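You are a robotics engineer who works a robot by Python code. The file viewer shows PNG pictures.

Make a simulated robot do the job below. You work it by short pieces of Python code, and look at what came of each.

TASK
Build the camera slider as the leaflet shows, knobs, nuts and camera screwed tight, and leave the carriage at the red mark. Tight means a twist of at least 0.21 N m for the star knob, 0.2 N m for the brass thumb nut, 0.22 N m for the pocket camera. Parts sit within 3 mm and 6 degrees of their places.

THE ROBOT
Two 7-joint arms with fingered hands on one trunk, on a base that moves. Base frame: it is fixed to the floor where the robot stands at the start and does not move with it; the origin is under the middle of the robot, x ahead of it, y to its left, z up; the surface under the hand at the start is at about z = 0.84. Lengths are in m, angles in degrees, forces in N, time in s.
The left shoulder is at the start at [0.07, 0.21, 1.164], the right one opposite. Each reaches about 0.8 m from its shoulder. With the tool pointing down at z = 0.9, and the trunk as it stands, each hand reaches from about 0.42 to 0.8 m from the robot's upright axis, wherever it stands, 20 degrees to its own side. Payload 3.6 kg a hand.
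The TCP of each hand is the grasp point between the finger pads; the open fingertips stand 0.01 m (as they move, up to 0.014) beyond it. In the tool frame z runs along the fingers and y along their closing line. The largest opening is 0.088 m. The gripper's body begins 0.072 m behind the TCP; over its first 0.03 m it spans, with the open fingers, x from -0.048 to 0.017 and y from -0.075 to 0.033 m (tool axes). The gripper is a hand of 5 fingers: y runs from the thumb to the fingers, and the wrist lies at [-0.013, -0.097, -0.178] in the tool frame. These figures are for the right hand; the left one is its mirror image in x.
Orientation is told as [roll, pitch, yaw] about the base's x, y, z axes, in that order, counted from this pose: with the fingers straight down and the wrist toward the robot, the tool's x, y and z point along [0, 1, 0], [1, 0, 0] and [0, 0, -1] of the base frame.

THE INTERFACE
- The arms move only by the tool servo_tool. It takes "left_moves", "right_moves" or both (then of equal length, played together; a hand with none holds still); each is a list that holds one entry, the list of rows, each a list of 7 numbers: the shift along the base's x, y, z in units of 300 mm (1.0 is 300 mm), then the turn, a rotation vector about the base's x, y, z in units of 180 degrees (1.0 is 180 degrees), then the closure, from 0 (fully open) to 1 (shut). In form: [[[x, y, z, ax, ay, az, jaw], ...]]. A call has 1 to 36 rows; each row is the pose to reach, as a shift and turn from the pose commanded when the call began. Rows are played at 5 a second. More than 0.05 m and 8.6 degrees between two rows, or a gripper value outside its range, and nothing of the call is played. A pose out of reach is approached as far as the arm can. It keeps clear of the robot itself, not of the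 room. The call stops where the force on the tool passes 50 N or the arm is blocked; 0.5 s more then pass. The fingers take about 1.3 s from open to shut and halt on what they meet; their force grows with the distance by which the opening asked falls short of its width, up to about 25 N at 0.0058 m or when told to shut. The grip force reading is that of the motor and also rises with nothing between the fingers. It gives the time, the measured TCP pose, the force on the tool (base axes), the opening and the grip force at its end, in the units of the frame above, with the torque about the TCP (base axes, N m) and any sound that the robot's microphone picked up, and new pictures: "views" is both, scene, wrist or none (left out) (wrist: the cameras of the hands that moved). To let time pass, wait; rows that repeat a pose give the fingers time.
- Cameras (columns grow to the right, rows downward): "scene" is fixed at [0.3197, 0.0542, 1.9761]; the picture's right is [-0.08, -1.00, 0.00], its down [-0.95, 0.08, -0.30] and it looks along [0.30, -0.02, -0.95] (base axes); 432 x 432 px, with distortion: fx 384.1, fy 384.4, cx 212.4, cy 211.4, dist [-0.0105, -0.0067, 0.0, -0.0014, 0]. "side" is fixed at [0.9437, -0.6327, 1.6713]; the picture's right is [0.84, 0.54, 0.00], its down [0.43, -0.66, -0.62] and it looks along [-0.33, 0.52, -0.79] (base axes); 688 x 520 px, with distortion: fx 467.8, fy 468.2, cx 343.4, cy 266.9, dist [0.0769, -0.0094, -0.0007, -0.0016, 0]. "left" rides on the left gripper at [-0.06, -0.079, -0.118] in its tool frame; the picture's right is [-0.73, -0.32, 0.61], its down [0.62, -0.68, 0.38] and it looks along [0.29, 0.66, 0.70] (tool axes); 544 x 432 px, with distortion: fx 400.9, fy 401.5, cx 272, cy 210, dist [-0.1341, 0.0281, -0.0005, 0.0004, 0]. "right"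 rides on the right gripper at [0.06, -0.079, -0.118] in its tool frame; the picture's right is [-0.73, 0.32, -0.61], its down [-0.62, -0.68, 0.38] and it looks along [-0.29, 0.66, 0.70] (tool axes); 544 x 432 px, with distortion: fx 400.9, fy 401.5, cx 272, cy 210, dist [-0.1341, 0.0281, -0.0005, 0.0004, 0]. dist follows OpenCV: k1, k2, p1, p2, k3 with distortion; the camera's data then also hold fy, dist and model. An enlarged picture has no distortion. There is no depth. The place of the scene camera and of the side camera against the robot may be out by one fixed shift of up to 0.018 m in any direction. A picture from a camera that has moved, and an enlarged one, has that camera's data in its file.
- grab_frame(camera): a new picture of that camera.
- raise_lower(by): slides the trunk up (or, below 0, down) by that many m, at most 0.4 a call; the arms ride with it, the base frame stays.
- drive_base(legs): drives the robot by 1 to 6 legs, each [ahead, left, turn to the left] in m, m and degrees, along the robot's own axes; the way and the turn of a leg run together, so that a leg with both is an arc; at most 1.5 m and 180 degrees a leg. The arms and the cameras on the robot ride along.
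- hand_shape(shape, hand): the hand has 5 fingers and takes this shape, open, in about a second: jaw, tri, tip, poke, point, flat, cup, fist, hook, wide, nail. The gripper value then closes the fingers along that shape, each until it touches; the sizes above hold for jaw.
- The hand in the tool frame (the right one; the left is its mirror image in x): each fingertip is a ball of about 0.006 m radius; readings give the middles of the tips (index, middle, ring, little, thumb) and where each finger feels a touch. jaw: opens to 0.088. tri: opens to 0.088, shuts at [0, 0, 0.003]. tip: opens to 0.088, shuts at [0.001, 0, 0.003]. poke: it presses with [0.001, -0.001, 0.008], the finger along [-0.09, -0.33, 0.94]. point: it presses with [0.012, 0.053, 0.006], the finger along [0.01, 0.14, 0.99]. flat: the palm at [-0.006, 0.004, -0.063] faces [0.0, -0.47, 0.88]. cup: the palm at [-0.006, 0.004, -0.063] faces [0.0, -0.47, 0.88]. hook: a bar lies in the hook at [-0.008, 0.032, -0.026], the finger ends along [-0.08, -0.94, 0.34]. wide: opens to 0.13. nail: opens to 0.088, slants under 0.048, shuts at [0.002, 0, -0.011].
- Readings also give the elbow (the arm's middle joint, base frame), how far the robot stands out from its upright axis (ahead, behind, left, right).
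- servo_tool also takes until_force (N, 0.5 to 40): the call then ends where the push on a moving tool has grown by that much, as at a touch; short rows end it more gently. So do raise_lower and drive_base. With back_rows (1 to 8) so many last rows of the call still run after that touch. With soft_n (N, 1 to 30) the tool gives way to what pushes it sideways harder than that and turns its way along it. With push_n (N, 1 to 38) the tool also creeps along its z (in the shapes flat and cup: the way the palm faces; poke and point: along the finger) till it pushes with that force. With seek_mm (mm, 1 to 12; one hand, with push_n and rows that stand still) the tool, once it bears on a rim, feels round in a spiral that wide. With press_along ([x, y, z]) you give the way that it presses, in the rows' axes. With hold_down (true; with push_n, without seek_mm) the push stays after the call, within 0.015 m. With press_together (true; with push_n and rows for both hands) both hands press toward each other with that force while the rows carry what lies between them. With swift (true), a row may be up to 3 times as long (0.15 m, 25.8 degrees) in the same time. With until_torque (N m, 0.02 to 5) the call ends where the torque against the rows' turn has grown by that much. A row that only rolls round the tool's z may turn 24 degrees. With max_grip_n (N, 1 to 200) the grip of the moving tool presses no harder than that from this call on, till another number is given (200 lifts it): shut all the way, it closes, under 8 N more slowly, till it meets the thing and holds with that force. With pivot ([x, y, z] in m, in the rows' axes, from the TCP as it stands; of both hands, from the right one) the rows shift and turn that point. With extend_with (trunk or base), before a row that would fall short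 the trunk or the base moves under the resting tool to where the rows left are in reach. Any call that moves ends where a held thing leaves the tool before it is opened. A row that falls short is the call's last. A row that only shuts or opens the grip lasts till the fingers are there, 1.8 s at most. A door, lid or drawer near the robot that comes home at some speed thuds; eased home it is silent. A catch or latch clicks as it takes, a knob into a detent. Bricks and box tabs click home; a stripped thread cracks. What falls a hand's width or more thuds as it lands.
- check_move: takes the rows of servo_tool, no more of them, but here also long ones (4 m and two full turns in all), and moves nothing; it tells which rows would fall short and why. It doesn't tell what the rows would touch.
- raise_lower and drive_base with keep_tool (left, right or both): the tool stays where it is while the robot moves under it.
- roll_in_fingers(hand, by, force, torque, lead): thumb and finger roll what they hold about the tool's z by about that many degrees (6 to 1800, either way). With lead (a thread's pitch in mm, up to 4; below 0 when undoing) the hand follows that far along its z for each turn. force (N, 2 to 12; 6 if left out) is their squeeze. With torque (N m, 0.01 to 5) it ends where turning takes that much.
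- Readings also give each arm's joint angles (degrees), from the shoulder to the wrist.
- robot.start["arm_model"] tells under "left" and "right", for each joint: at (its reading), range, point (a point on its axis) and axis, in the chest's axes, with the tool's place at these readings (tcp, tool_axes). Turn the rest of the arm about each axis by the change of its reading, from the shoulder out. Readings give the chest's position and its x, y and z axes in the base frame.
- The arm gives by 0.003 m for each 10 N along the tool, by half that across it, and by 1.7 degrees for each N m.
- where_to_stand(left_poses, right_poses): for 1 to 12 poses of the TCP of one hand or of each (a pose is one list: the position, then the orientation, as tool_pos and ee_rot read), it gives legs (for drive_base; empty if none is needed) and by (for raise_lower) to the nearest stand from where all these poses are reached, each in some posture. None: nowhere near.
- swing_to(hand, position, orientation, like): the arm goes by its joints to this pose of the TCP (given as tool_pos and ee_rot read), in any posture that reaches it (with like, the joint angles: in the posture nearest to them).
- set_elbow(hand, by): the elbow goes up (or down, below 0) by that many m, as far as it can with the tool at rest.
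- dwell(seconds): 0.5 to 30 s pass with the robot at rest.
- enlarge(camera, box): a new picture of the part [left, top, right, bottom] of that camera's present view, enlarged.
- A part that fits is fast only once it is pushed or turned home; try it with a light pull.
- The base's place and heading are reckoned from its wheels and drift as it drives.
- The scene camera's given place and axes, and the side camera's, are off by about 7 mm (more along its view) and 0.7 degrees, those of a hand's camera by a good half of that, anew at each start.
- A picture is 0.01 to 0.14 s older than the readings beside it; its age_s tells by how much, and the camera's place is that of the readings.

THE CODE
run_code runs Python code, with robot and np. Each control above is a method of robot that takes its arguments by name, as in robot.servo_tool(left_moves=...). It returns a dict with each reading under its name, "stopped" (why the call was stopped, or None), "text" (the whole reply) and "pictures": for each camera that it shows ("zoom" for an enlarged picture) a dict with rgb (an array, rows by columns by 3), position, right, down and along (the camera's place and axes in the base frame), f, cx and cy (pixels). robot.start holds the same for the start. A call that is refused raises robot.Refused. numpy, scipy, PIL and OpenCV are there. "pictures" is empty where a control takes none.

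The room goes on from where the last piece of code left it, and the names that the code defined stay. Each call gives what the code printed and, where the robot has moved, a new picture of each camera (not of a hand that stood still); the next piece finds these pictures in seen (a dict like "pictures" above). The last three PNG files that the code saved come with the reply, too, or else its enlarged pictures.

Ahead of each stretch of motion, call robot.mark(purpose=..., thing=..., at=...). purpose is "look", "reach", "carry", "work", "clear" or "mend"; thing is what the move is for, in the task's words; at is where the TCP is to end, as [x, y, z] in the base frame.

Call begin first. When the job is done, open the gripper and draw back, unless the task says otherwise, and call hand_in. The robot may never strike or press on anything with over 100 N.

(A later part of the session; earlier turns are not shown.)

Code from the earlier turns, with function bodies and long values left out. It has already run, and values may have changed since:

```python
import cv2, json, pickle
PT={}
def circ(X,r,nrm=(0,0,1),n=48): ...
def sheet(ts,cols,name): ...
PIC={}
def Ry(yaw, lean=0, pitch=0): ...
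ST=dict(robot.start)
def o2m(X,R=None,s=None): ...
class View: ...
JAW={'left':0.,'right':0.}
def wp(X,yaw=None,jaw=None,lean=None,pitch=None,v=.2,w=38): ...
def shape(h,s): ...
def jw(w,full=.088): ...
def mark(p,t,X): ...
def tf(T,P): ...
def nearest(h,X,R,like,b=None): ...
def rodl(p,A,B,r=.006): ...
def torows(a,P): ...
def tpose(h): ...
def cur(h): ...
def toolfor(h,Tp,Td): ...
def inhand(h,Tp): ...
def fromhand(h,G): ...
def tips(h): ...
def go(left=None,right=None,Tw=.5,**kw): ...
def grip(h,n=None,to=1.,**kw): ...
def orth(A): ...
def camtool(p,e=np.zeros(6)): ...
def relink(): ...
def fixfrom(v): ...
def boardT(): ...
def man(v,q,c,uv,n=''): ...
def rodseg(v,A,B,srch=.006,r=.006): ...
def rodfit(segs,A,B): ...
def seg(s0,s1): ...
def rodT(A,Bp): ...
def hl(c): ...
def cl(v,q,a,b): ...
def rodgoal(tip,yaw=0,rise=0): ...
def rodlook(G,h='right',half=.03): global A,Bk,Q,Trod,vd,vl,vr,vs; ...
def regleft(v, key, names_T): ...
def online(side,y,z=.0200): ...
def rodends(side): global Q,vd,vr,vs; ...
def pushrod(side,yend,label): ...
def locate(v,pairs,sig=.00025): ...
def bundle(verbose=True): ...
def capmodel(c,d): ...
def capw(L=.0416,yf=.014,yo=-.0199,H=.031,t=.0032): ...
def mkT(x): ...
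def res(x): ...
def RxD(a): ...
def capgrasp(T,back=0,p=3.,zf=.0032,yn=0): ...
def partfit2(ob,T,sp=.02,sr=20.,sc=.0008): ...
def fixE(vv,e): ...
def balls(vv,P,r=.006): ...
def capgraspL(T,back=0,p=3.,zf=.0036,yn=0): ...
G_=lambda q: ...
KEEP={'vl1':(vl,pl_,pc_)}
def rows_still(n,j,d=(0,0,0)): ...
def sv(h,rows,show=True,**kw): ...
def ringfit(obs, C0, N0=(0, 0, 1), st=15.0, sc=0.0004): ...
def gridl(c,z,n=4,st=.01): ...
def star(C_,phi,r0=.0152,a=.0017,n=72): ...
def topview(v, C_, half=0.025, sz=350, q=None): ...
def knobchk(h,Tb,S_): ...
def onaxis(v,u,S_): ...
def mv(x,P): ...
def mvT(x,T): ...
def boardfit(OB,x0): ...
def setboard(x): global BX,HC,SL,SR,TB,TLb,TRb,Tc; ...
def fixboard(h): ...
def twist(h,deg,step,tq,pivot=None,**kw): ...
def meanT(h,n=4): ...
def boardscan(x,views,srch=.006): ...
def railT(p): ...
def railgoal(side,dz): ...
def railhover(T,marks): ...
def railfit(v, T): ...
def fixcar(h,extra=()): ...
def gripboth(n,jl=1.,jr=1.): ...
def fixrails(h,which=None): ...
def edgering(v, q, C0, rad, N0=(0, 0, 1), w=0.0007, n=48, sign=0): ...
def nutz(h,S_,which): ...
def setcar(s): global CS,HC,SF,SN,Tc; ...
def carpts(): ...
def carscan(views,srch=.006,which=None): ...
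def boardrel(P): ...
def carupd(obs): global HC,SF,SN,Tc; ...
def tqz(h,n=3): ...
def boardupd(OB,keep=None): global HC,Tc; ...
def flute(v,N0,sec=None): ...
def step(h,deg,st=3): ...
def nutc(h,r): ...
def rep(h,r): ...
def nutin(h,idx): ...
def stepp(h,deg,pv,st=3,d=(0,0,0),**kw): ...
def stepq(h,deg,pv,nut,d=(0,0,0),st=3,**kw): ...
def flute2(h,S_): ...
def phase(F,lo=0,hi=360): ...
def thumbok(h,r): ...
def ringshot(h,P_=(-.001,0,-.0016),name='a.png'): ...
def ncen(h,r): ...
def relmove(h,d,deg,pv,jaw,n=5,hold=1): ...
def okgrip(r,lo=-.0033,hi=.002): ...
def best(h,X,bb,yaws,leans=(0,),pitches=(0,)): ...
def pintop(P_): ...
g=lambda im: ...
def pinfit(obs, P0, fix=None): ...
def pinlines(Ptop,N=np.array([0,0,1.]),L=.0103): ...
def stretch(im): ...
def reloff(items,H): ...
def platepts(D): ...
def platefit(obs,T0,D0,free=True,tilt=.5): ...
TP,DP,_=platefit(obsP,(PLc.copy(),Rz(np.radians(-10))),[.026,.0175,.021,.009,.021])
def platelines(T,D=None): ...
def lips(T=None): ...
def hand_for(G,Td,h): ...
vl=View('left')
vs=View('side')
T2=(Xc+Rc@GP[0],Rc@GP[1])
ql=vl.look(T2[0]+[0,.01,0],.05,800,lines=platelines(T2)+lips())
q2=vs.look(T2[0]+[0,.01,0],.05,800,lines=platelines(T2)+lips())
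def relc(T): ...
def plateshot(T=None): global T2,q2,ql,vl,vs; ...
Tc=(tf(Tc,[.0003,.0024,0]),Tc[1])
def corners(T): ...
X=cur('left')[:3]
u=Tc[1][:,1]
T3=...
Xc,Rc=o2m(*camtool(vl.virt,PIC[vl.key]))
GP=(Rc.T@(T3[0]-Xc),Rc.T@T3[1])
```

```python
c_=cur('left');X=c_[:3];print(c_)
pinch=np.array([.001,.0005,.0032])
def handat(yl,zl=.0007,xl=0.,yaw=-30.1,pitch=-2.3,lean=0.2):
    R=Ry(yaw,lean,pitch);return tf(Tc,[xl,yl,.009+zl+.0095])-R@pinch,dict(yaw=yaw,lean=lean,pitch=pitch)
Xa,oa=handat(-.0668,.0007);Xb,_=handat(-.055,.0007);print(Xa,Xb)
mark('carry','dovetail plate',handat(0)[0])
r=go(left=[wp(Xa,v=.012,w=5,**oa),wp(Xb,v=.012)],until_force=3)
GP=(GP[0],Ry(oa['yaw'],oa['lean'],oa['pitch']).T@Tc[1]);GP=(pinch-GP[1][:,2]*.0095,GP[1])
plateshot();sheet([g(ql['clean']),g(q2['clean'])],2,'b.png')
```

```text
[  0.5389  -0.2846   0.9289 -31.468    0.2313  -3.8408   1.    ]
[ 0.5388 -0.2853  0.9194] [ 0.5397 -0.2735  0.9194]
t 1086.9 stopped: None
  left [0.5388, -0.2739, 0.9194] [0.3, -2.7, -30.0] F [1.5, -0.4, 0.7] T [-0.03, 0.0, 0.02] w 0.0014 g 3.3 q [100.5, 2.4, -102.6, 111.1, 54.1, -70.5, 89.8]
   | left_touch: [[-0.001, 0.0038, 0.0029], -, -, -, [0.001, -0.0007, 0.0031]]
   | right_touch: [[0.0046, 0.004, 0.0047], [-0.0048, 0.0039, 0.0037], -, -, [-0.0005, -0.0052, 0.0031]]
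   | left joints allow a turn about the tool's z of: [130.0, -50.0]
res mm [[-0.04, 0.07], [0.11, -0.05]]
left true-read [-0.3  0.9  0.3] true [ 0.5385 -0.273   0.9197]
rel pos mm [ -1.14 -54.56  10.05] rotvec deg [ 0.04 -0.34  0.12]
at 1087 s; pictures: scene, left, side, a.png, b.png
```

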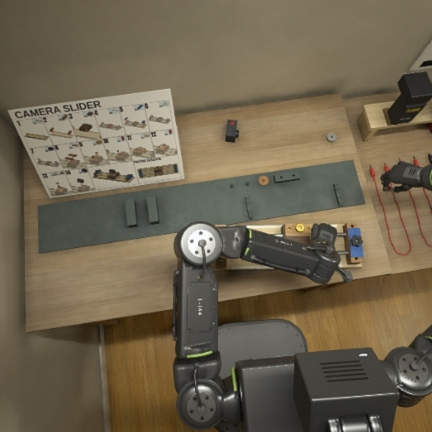

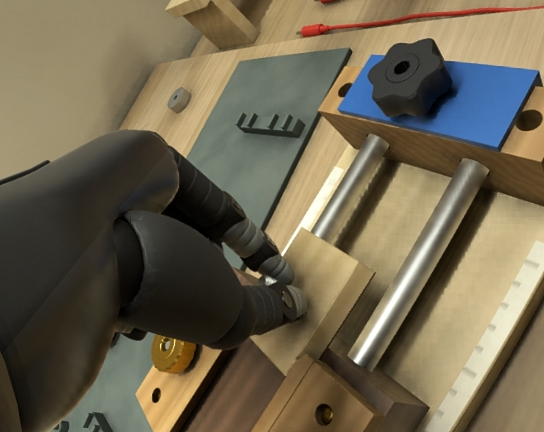

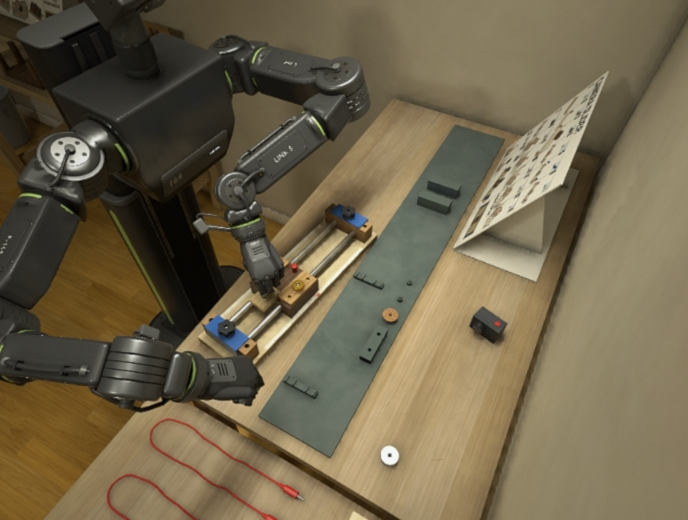

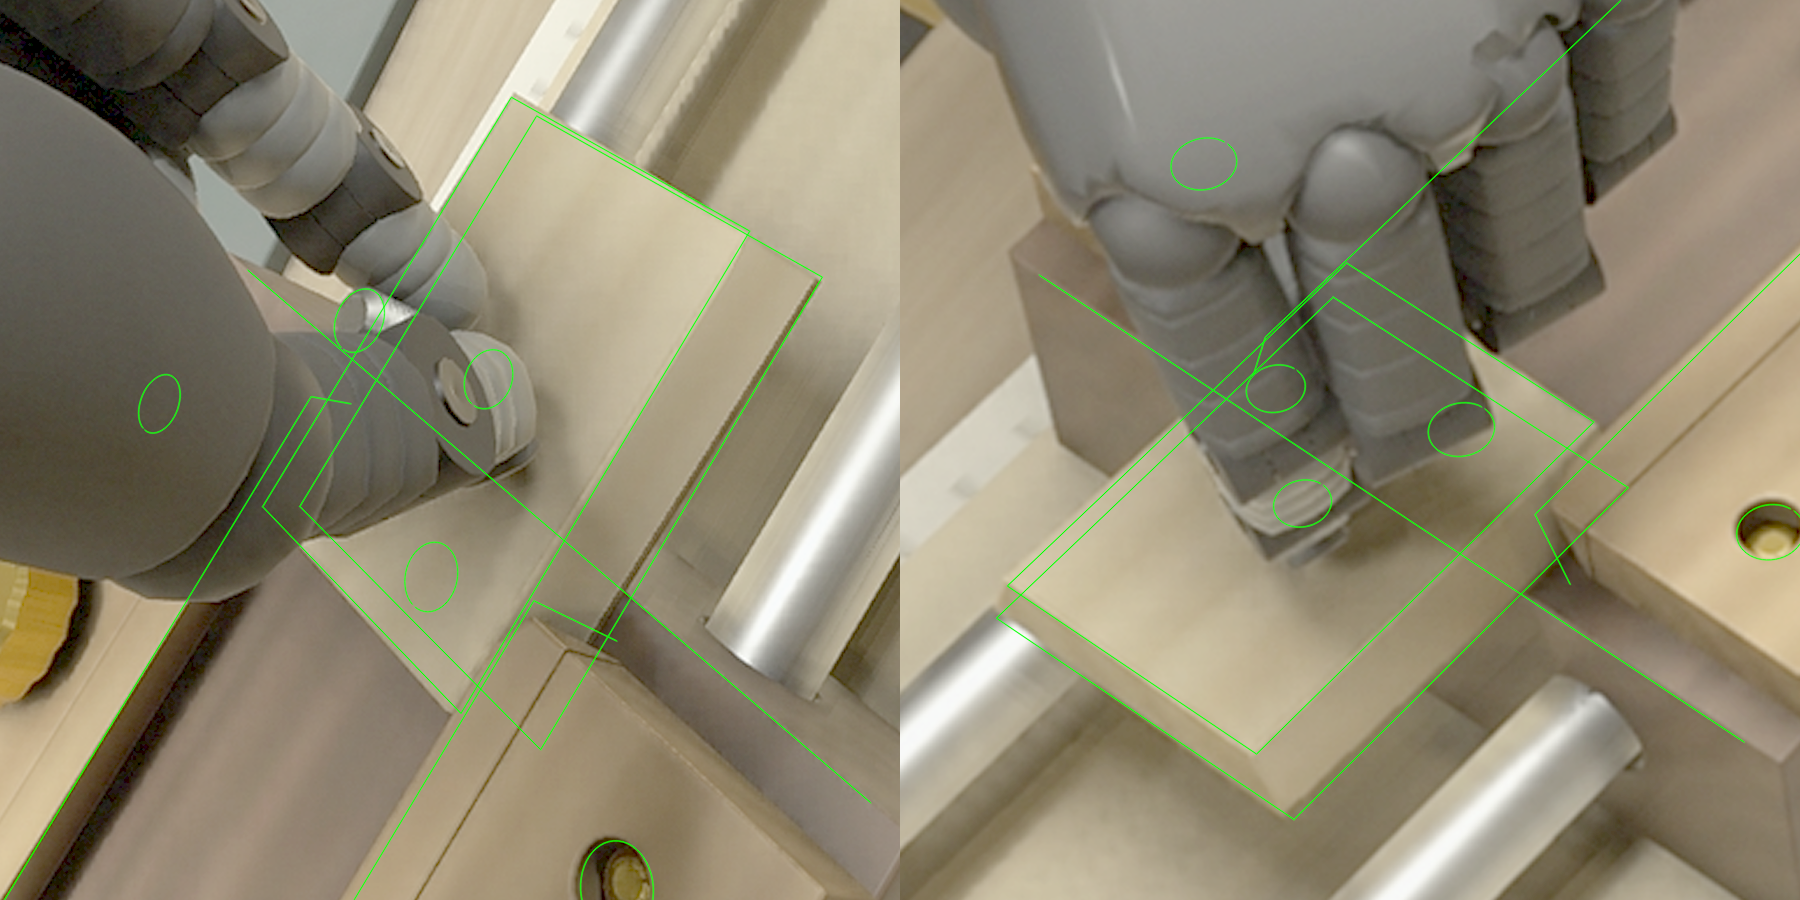

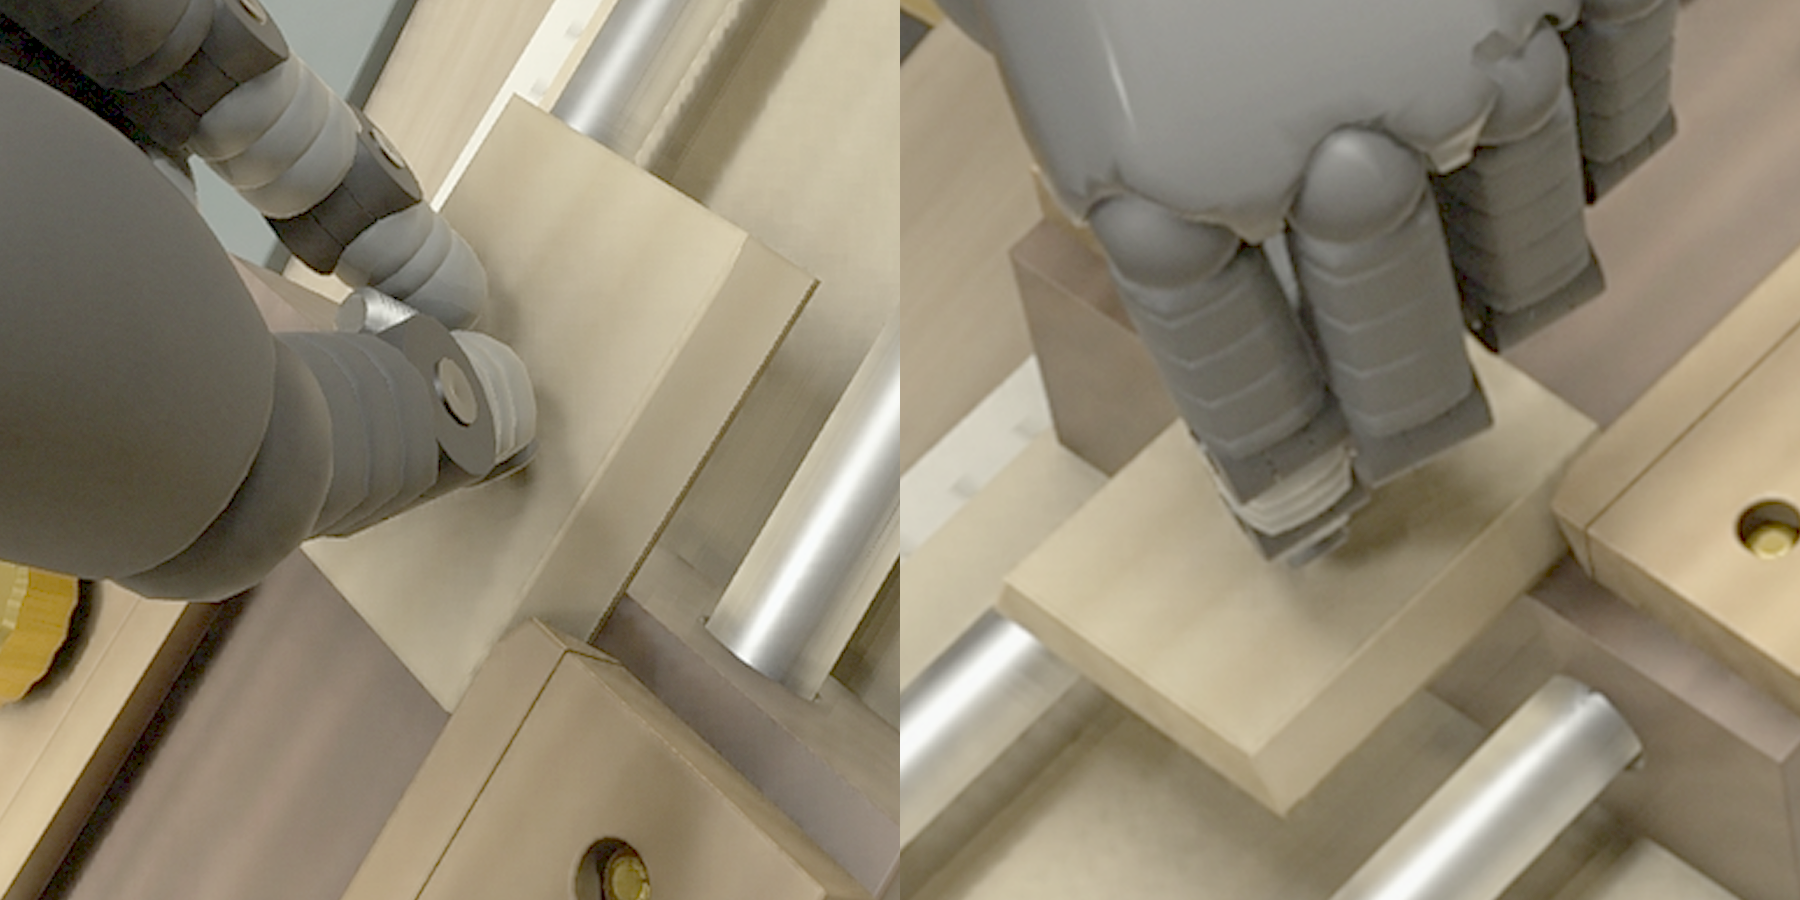

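```python
T3,_,sh=platefit([(vl,ql,dict(tFR=(515,93),tNR=(748,233),bNR=(820,281))),(vs,q2,dict(tNR=(103,580),bNR=(95,609),tFR=(353,752),bFR=(386,816)))],T2,DP,False,tilt=3)
relc(T3);print(corners(T3))
Xa,oa=handat(-.048,.0005,.0002);Xb,_=handat(-.02,.0005,.0002)
r=go(left=[wp(Xa,v=.012,w=5,**oa),wp(Xb,v=.02)],until_force=3)
plateshot();print(carscan((vs,vl),.005,which=(2,3,4,5)))
```

```text
plate [ 0.5396 -0.2725  0.9079] yaw -5.11 normal [ 0.    -0.019  1.   ] D [25.85 17.44 20.97  8.92 20.33] rms 0.12 cam [-0.1  0.1  0.1  0.  -0.  -0. ]
rel pos mm [ -1.12 -54.62  10.89] rotvec deg [ 1.06  0.1  -0.88]
{'tFL': array([ 16.7, -29. ,  11.3]), 'tFR': array([ 15.9, -80.7,  10.4]), 'tNL': array([-18.2, -28.5,  11.4]), 'tNR': array([-19. , -80.2,  10.4]), 'bFL': array([ 20.2, -28.9,   2.4]), 'bFR': array([ 19.4, -80.6,   1.5]), 'bNL': array([-21.7, -28.3,   2.5]), 'bNR': array([-22.5, -80. ,   1.5])}
t 1089.8 stopped: stopped in row 12 (left hand): the force on the tool changed by as much as was asked; the commanded pose now lies on the row's line, as far along as the tool got
  left [0.5424, -0.2471, 0.9179] [0.1, -2.3, -30.0] F [-0.7, 0.1, -0.9] T [0.0, 0.02, -0.01] w 0.0019 g 7.4 q [101.5, 7.3, -103.3, 115.1, 54.5, -69.3, 89.1]
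   | right_touch: [[0.0045, 0.003, 0.0035], [-0.0057, 0.0042, 0.0043], -, -, [-0.0004, -0.0059, 0.003]]
   | left joints allow a turn about the tool's z of: [140.0, -60.0]
   | stopped in row 12 (left hand): the force on the tool changed by as much as was asked; the commanded pose now lies on the row's line, as far along as the tool got
res mm [[-0.03, -0.01]]
left true-read [-0.8  1.   1.6] true [ 0.5416 -0.2461  0.9195]
rel pos mm [ -0.12 -27.52   9.78] rotvec deg [-0.05  0.24  0.19]
[('side', 2, array([0.9, 2.8]), np.float32(3.3)), ('side', 3, array([-0.2,  3.1]), np.float32(3.0)), ('side', 4, array([0.3, 3.2]), np.float32(2.9)), ('side', 5, array([ 9.3, -2.1]), np.float32(0.3)), ('left', 2, array([0.4, 2.4]), np.float32(3.2)), ('left', 3, array([-0.6,  3. ]), np.float32(1.8)), ('left', 4, array([0.1, 2.6]), np.float32(2.8))]
at 1090 s; pictures: scene, left, side, a.png, c.png
```

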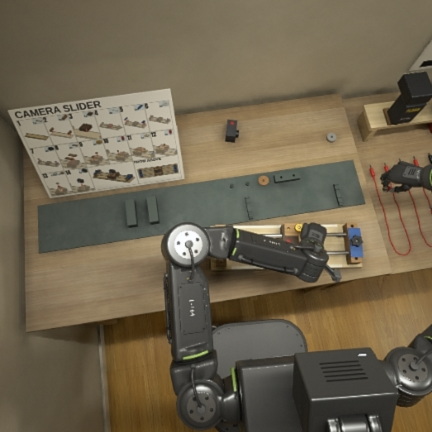

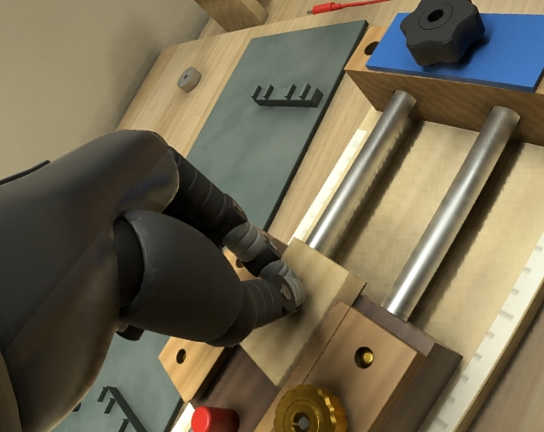

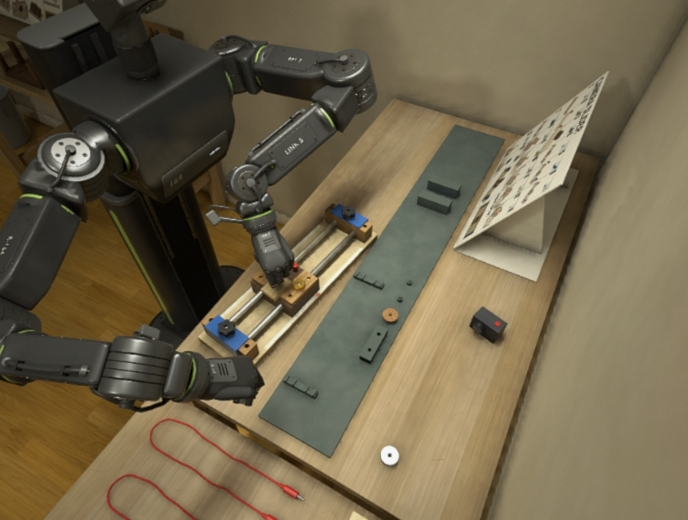

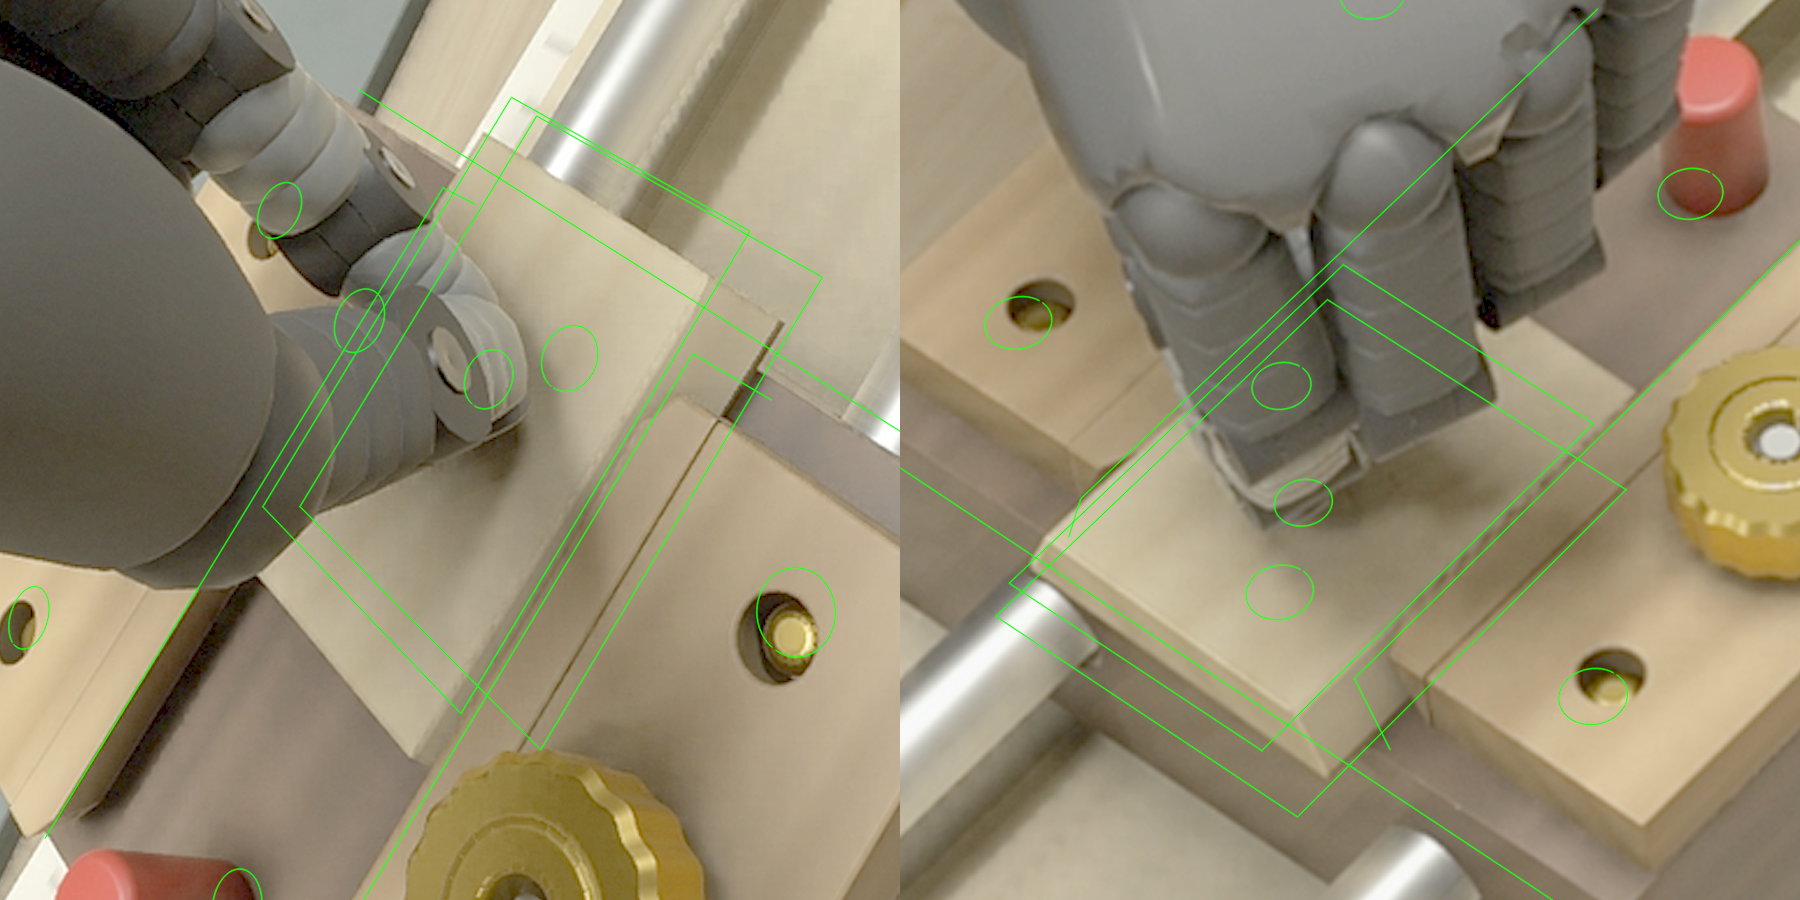

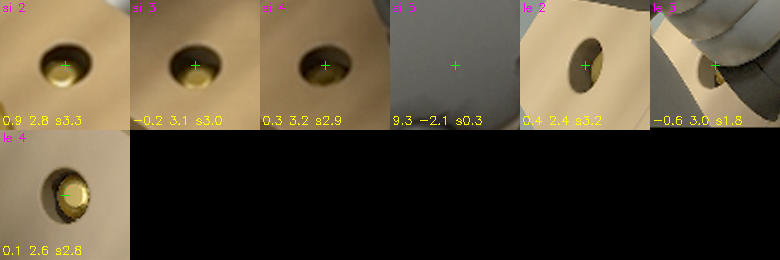

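```python
Tc=(tf(Tc,[0,.003,0]),Tc[1]);HC={s_:tf(Tc,[0,s_*.033,0]) for s_ in(1,-1)}
T3,_,sh=platefit([(vl,ql,dict(tFR=(485,133),tNR=(711,277),bNR=(785,323),tNL=(413,757))),(vs,q2,dict(tNR=(144,537),bNR=(131,567),tFR=(395,714),bFR=(427,779)))],(tf(Tc,[0,-.024,.009]),Tc[1]),DP,False,tilt=2)
relc(T3)
print((np.array(ST['left_fingertips'])*1e3).round(1).tolist(),ST.get('left_touch'))
print('tips in carriage frame',((tips('left')-Tc[0])@Tc[1]*1e3).round(1))
vr=View('right');vc=View('scene')
qs=[v.look(T3[0]+[0,0,.012],.035,600,lines=platelines(T3)) for v in(vl,vc,vr) if v.inside(T3[0])]
sheet([g(q['rgb']) for q in qs],3,'a.png')
```

```text
plate [ 0.5435 -0.2402  0.908 ] yaw -5.15 normal [ 0.033 -0.001  0.999] D [25.85 17.44 20.97  8.92 20.33] rms 0.06 cam [ 0.1  0.2  0.1 -0.  -0.  -0. ]
rel pos mm [  0.38 -25.1   10.93] rotvec deg [-0.13  1.91 -0.92]
[[-2.0, 1.9, 2.7], [7.1, -1.2, -49.3], [20.9, -2.4, -55.1], [31.1, -5.7, -58.6], [-1.8, -3.4, 1.4]] [[-0.001, 0.0038, 0.0029], None, None, None, [0.001, -0.0007, 0.0031]]
tips in carriage frame [[ -0.1 -33.8  19.8]
 [ -0.7 -23.5  71.7]
 [  4.  -10.4  77.4]
 [  5.3   0.3  80.8]
 [ -4.9 -31.3  20.9]]
at 1090 s; pictures: a.png
```

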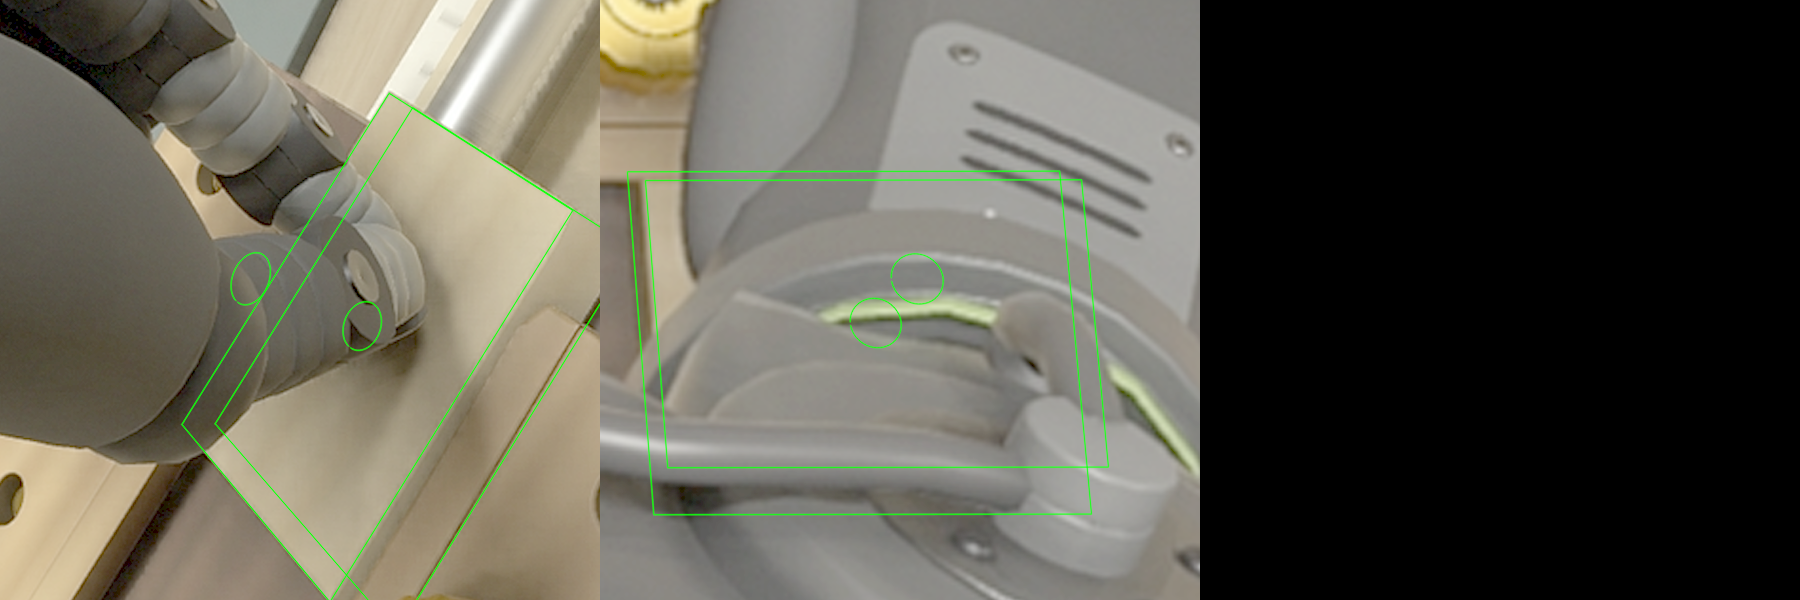

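```python
X=cur('left')[:3];u=Tc[1][:,1];n_=Tc[1][:,0]
Xe=X+u*.030+n_*.0008
mark('work','dovetail plate',Xe)
r=go(left=[wp(Xe,v=.018)],until_force=4)
vs=View('side');vl=View('left')
print(carscan((vs,),.008,which=(1,2,3,4,5)))
T2=(tf(Tc,[0,.004,.009]),Tc[1]);ls=platelines(T2)+[circ(p,.0035) for p in carpts()]
ql=vl.look(T2[0]+[0,.004,0],.05,900,lines=ls);q2=vs.look(T2[0]+[0,0,0],.055,900,lines=ls)
sheet([g(ql['rgb']),g(q2['rgb'])],2,'a.png')
```

```text
t 1092.3 stopped: None
  left [0.5452, -0.2166, 0.9196] [0.1, -2.3, -30.0] F [-0.2, -0.9, -0.7] T [-0.02, 0.04, -0.01] w 0.0 g 7.8 q [101.5, 12.9, -104.0, 119.3, 53.4, -68.6, 88.1]
   | right_touch: [[0.0034, 0.0024, 0.0038], [-0.005, 0.0045, 0.0045], -, -, [-0.0008, -0.0063, 0.0033]]
   | left joints allow a turn about the tool's z of: [140.0, -70.0]
[('side', 1, array([0.1, 2.4]), np.float32(2.1)), ('side', 2, array([0.9, 2.5]), np.float32(3.1)), ('side', 3, array([-0.1,  2.7]), np.float32(3.1)), ('side', 4, array([0.4, 2.7]), np.float32(3.1)), ('side', 5, array([ 4. , -6.9]), np.float32(1.0))]
at 1092 s; pictures: scene, left, side, c.png, a.png
```

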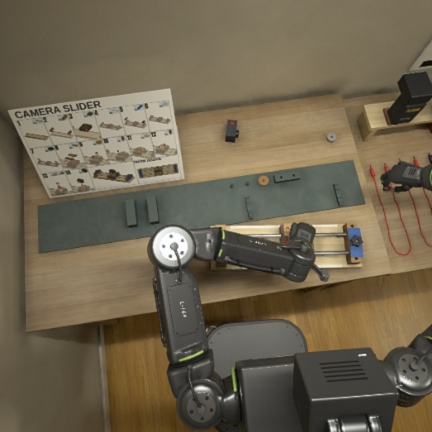

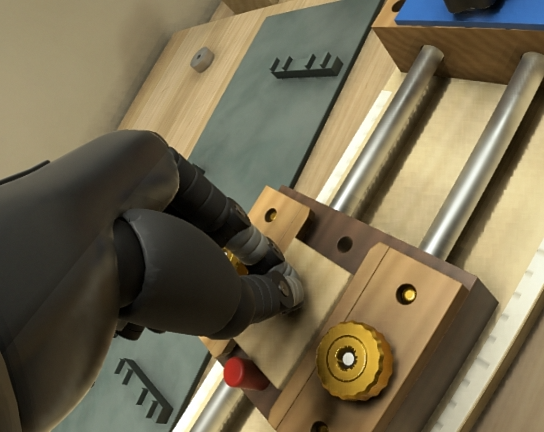

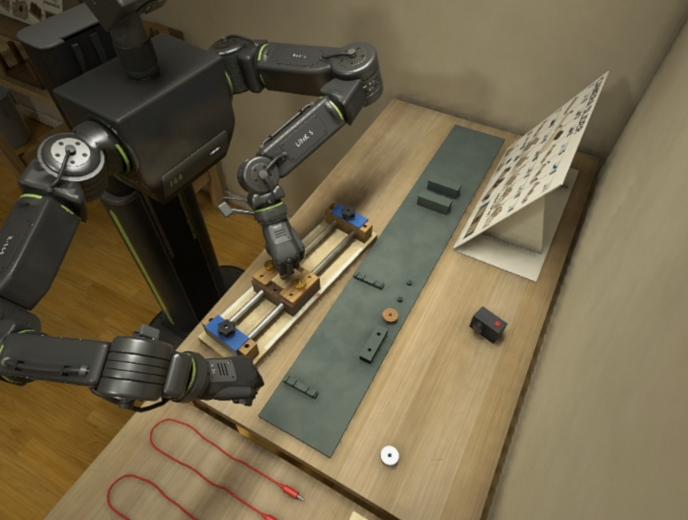

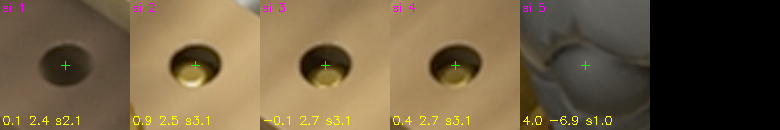

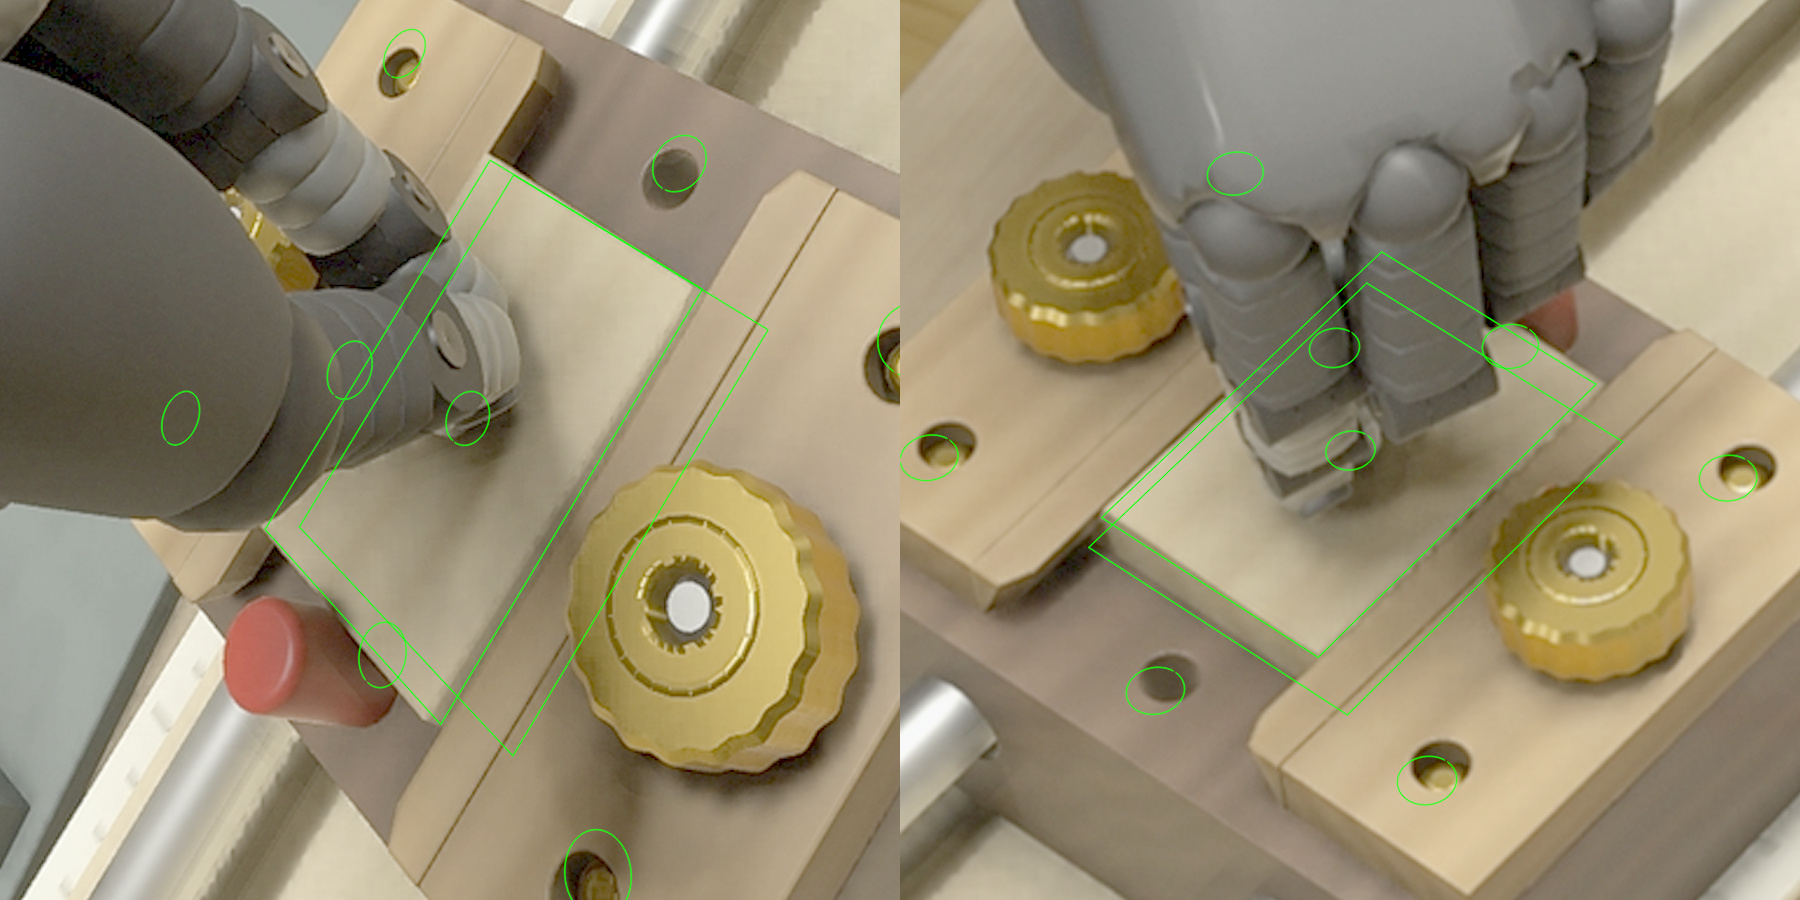

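```python
Tc=(tf(Tc,[.0001,.0027,0]),Tc[1]);HC={s_:tf(Tc,[0,s_*.033,0]) for s_ in(1,-1)}
X=cur('left')[:3];CK=PT['cork'].copy()
mark('clear','dovetail plate',X+[0,0,.04])
JAW['left']=1.
r=go(left=[wp(X-u*.005+[0,0,.003],v=.03),wp(X-u*.006+[0,0,.04],jaw=jw(.02),v=.1),wp([.66,-.16,.955],yaw=-38,pitch=0,lean=0),wp(CK+[-.012,.008,.045],yaw=-45,jaw=jw(.06))],show=True)
shape('left','tri')
# pin 2 in the right hand
vr=View('right');X,R=o2m(*camtool(vr.virt));Pt=X+R@np.array([0,-.001,0])
vs=View('side');vl=View('left');vc=View('scene')
print(carscan((vs,vc),.003,which=(1,2,3,4,5)))
qr=vr.look(Pt-[0,0,.012],.022,700,lines=pinlines(Pt));qk=vl.look(CK,.03,700,lines=[circ(CK,.016),circ(CK,.0035)])
sheet([g(qr['rgb']),g(qk['rgb'])],2,'a.png')
T2=(tf(Tc,[0,.0015,.009]),Tc[1]);ls=platelines(T2)
sheet([g(v.look(T2[0],.05,700,lines=ls)['rgb']) for v in(vs,vc)],2,'b.png')
```

```text
t 1095.2 stopped: None
  left [0.7477, -0.1408, 0.8994] [0.1, 0.2, -45.1] F [-0.3, -0.1, 0.2] T [0.01, 0.0, 0.01] w 0.0615 g 0.1 q [92.6, 19.5, -101.0, 75.9, 85.4, -44.7, 15.4]
   | right_touch: [[0.0039, 0.0036, 0.0037], [-0.0049, 0.0036, 0.0045], -, -, [-0.0012, -0.0061, 0.0032]]
   | left joints allow a turn about the tool's z of: [50.0, -100.0]
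left tri 0.0846 [[-0.0069, 0.0482, 0.0027], [0.0074, 0.045, 0.0028], [0.0209, -0.0058, -0.0474], [0.0314, -0.007, -0.0526], [0.0005, -0.0502, 0.0007]]
[('side', 1, array([ 0. , -0.1]), np.float32(2.6)), ('side', 2, array([0.7, 0.2]), np.float32(3.2)), ('side', 3, array([-0.3,  0.2]), np.float32(3.2)), ('side', 4, array([0.2, 0.2]), np.float32(3.2)), ('side', 5, array([0.3, 0.1]), np.float32(3.3)), ('scene', 1, array([-0.1, -0.2]), np.float32(2.4)), ('scene', 2, array([0.1, 0.3]), np.float32(3.3)), ('scene', 3, array([-0.8,  0.4]), np.float32(3.8)), ('scene', 4, array([-0.2,  0.5]), np.float32(3.7)), ('scene', 5, array([-0.1,  0.3]), np.float32(3.7))]
at 1096 s; pictures: scene, left, side, c.png, a.png, b.png
```

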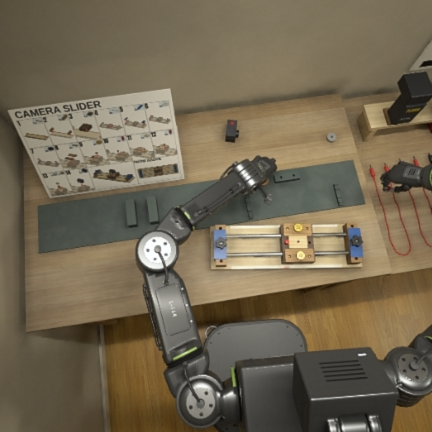

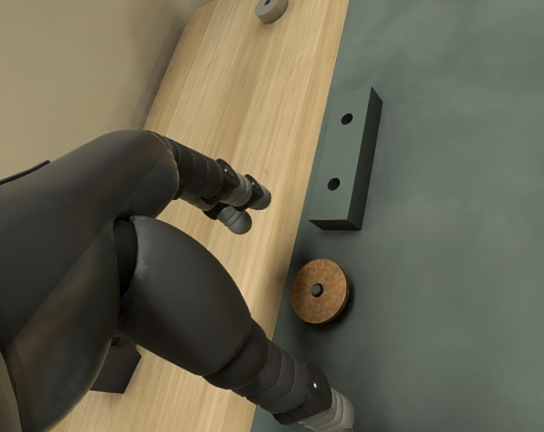

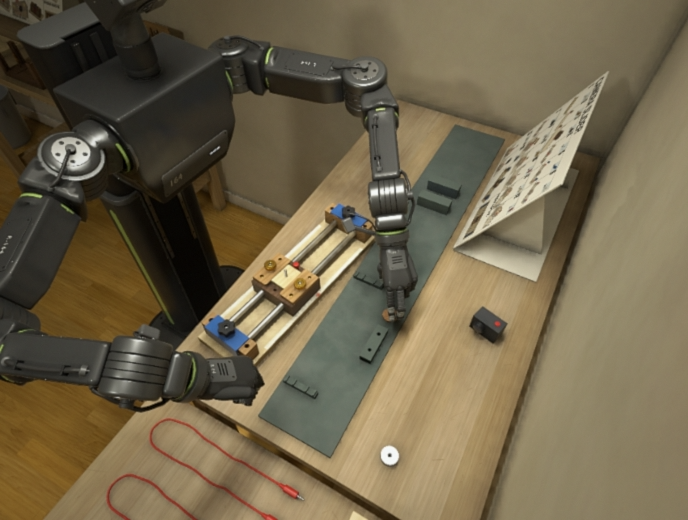

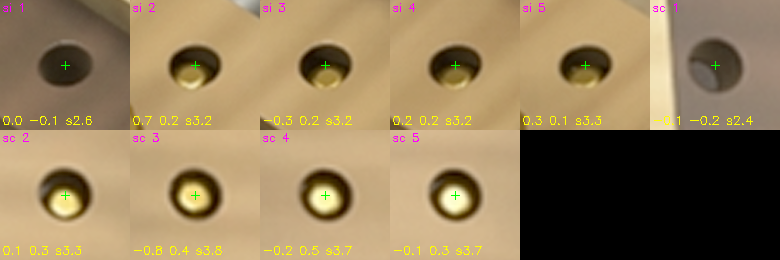

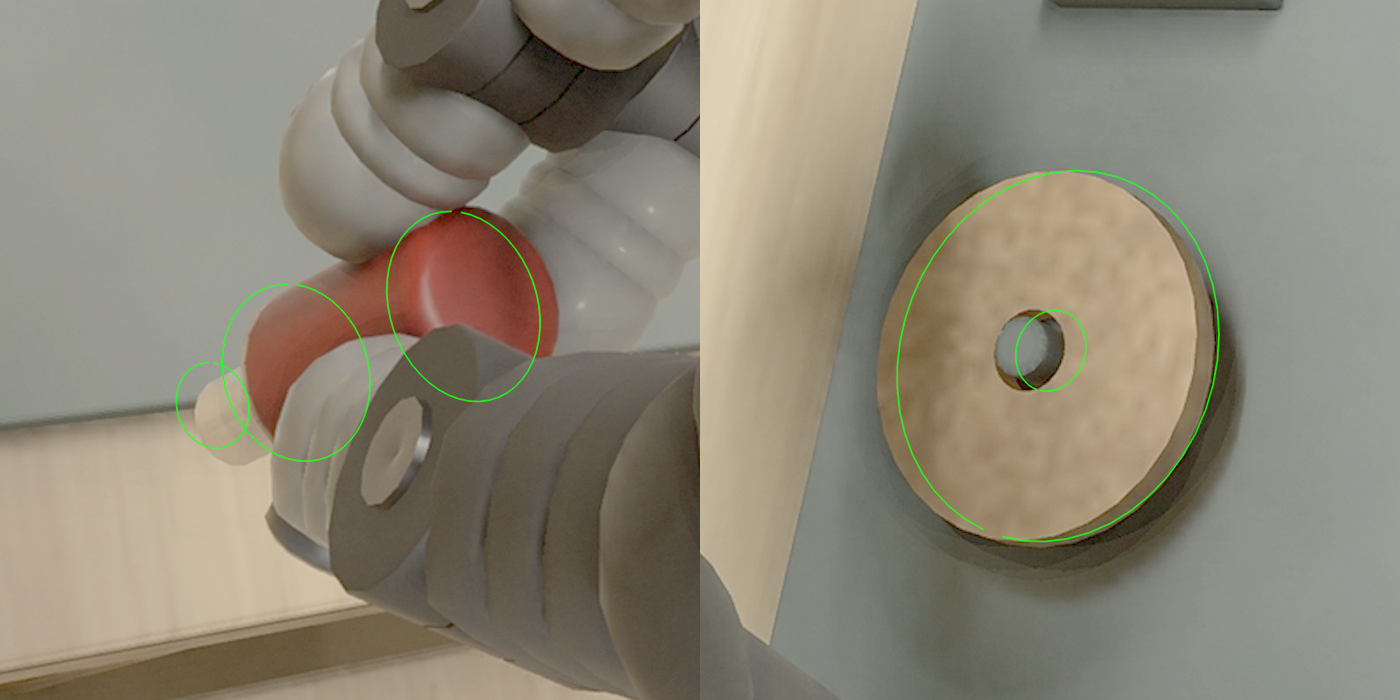

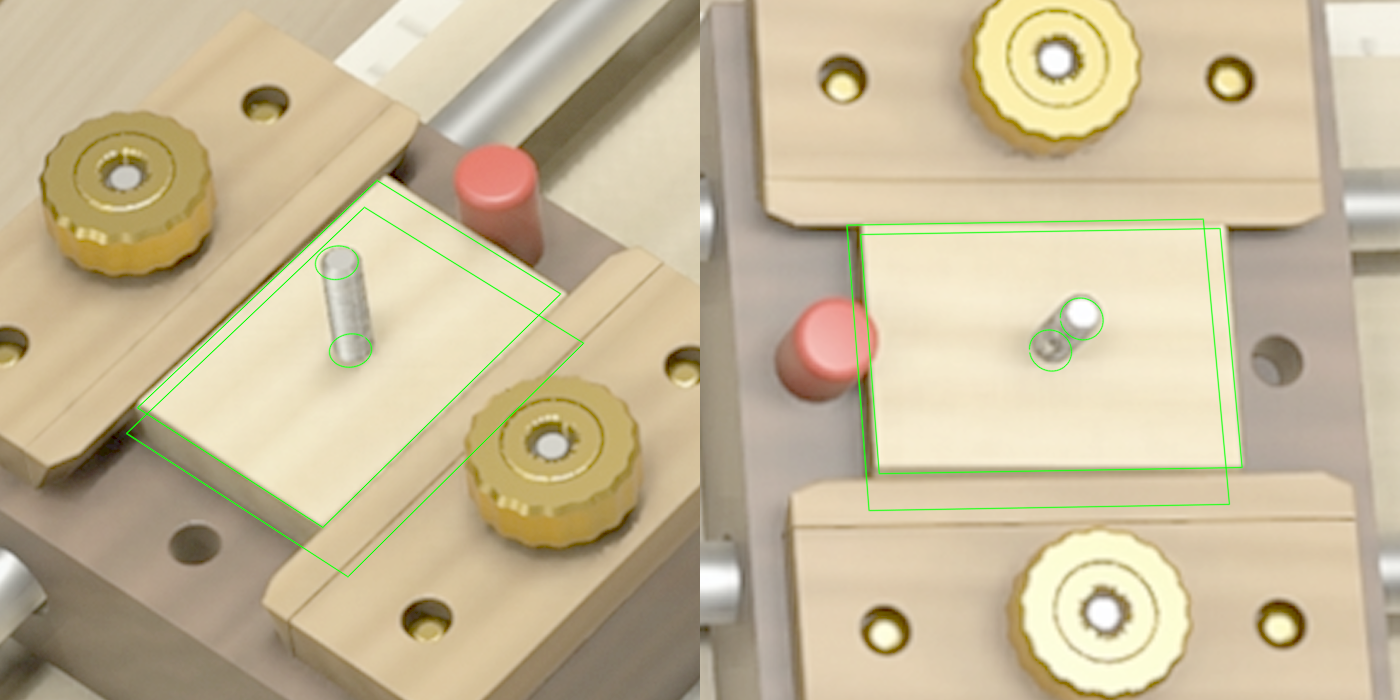

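```python
vrk,qrk=KEEP['corkR']
qrk=vrk.look(CK,.025,700,lines=[circ(CK,.016),circ(CK,.0035)]) if False else qrk
ts=[cv2.resize(g(qrk['rgb']),(500,500))]+[g(v.look(CK,.025,500,lines=[circ(CK,.016)])['rgb']) for v in(vs,vc)]
sheet(ts,3,'a.png')
```

```text
at 1096 s; pictures: a.png
```

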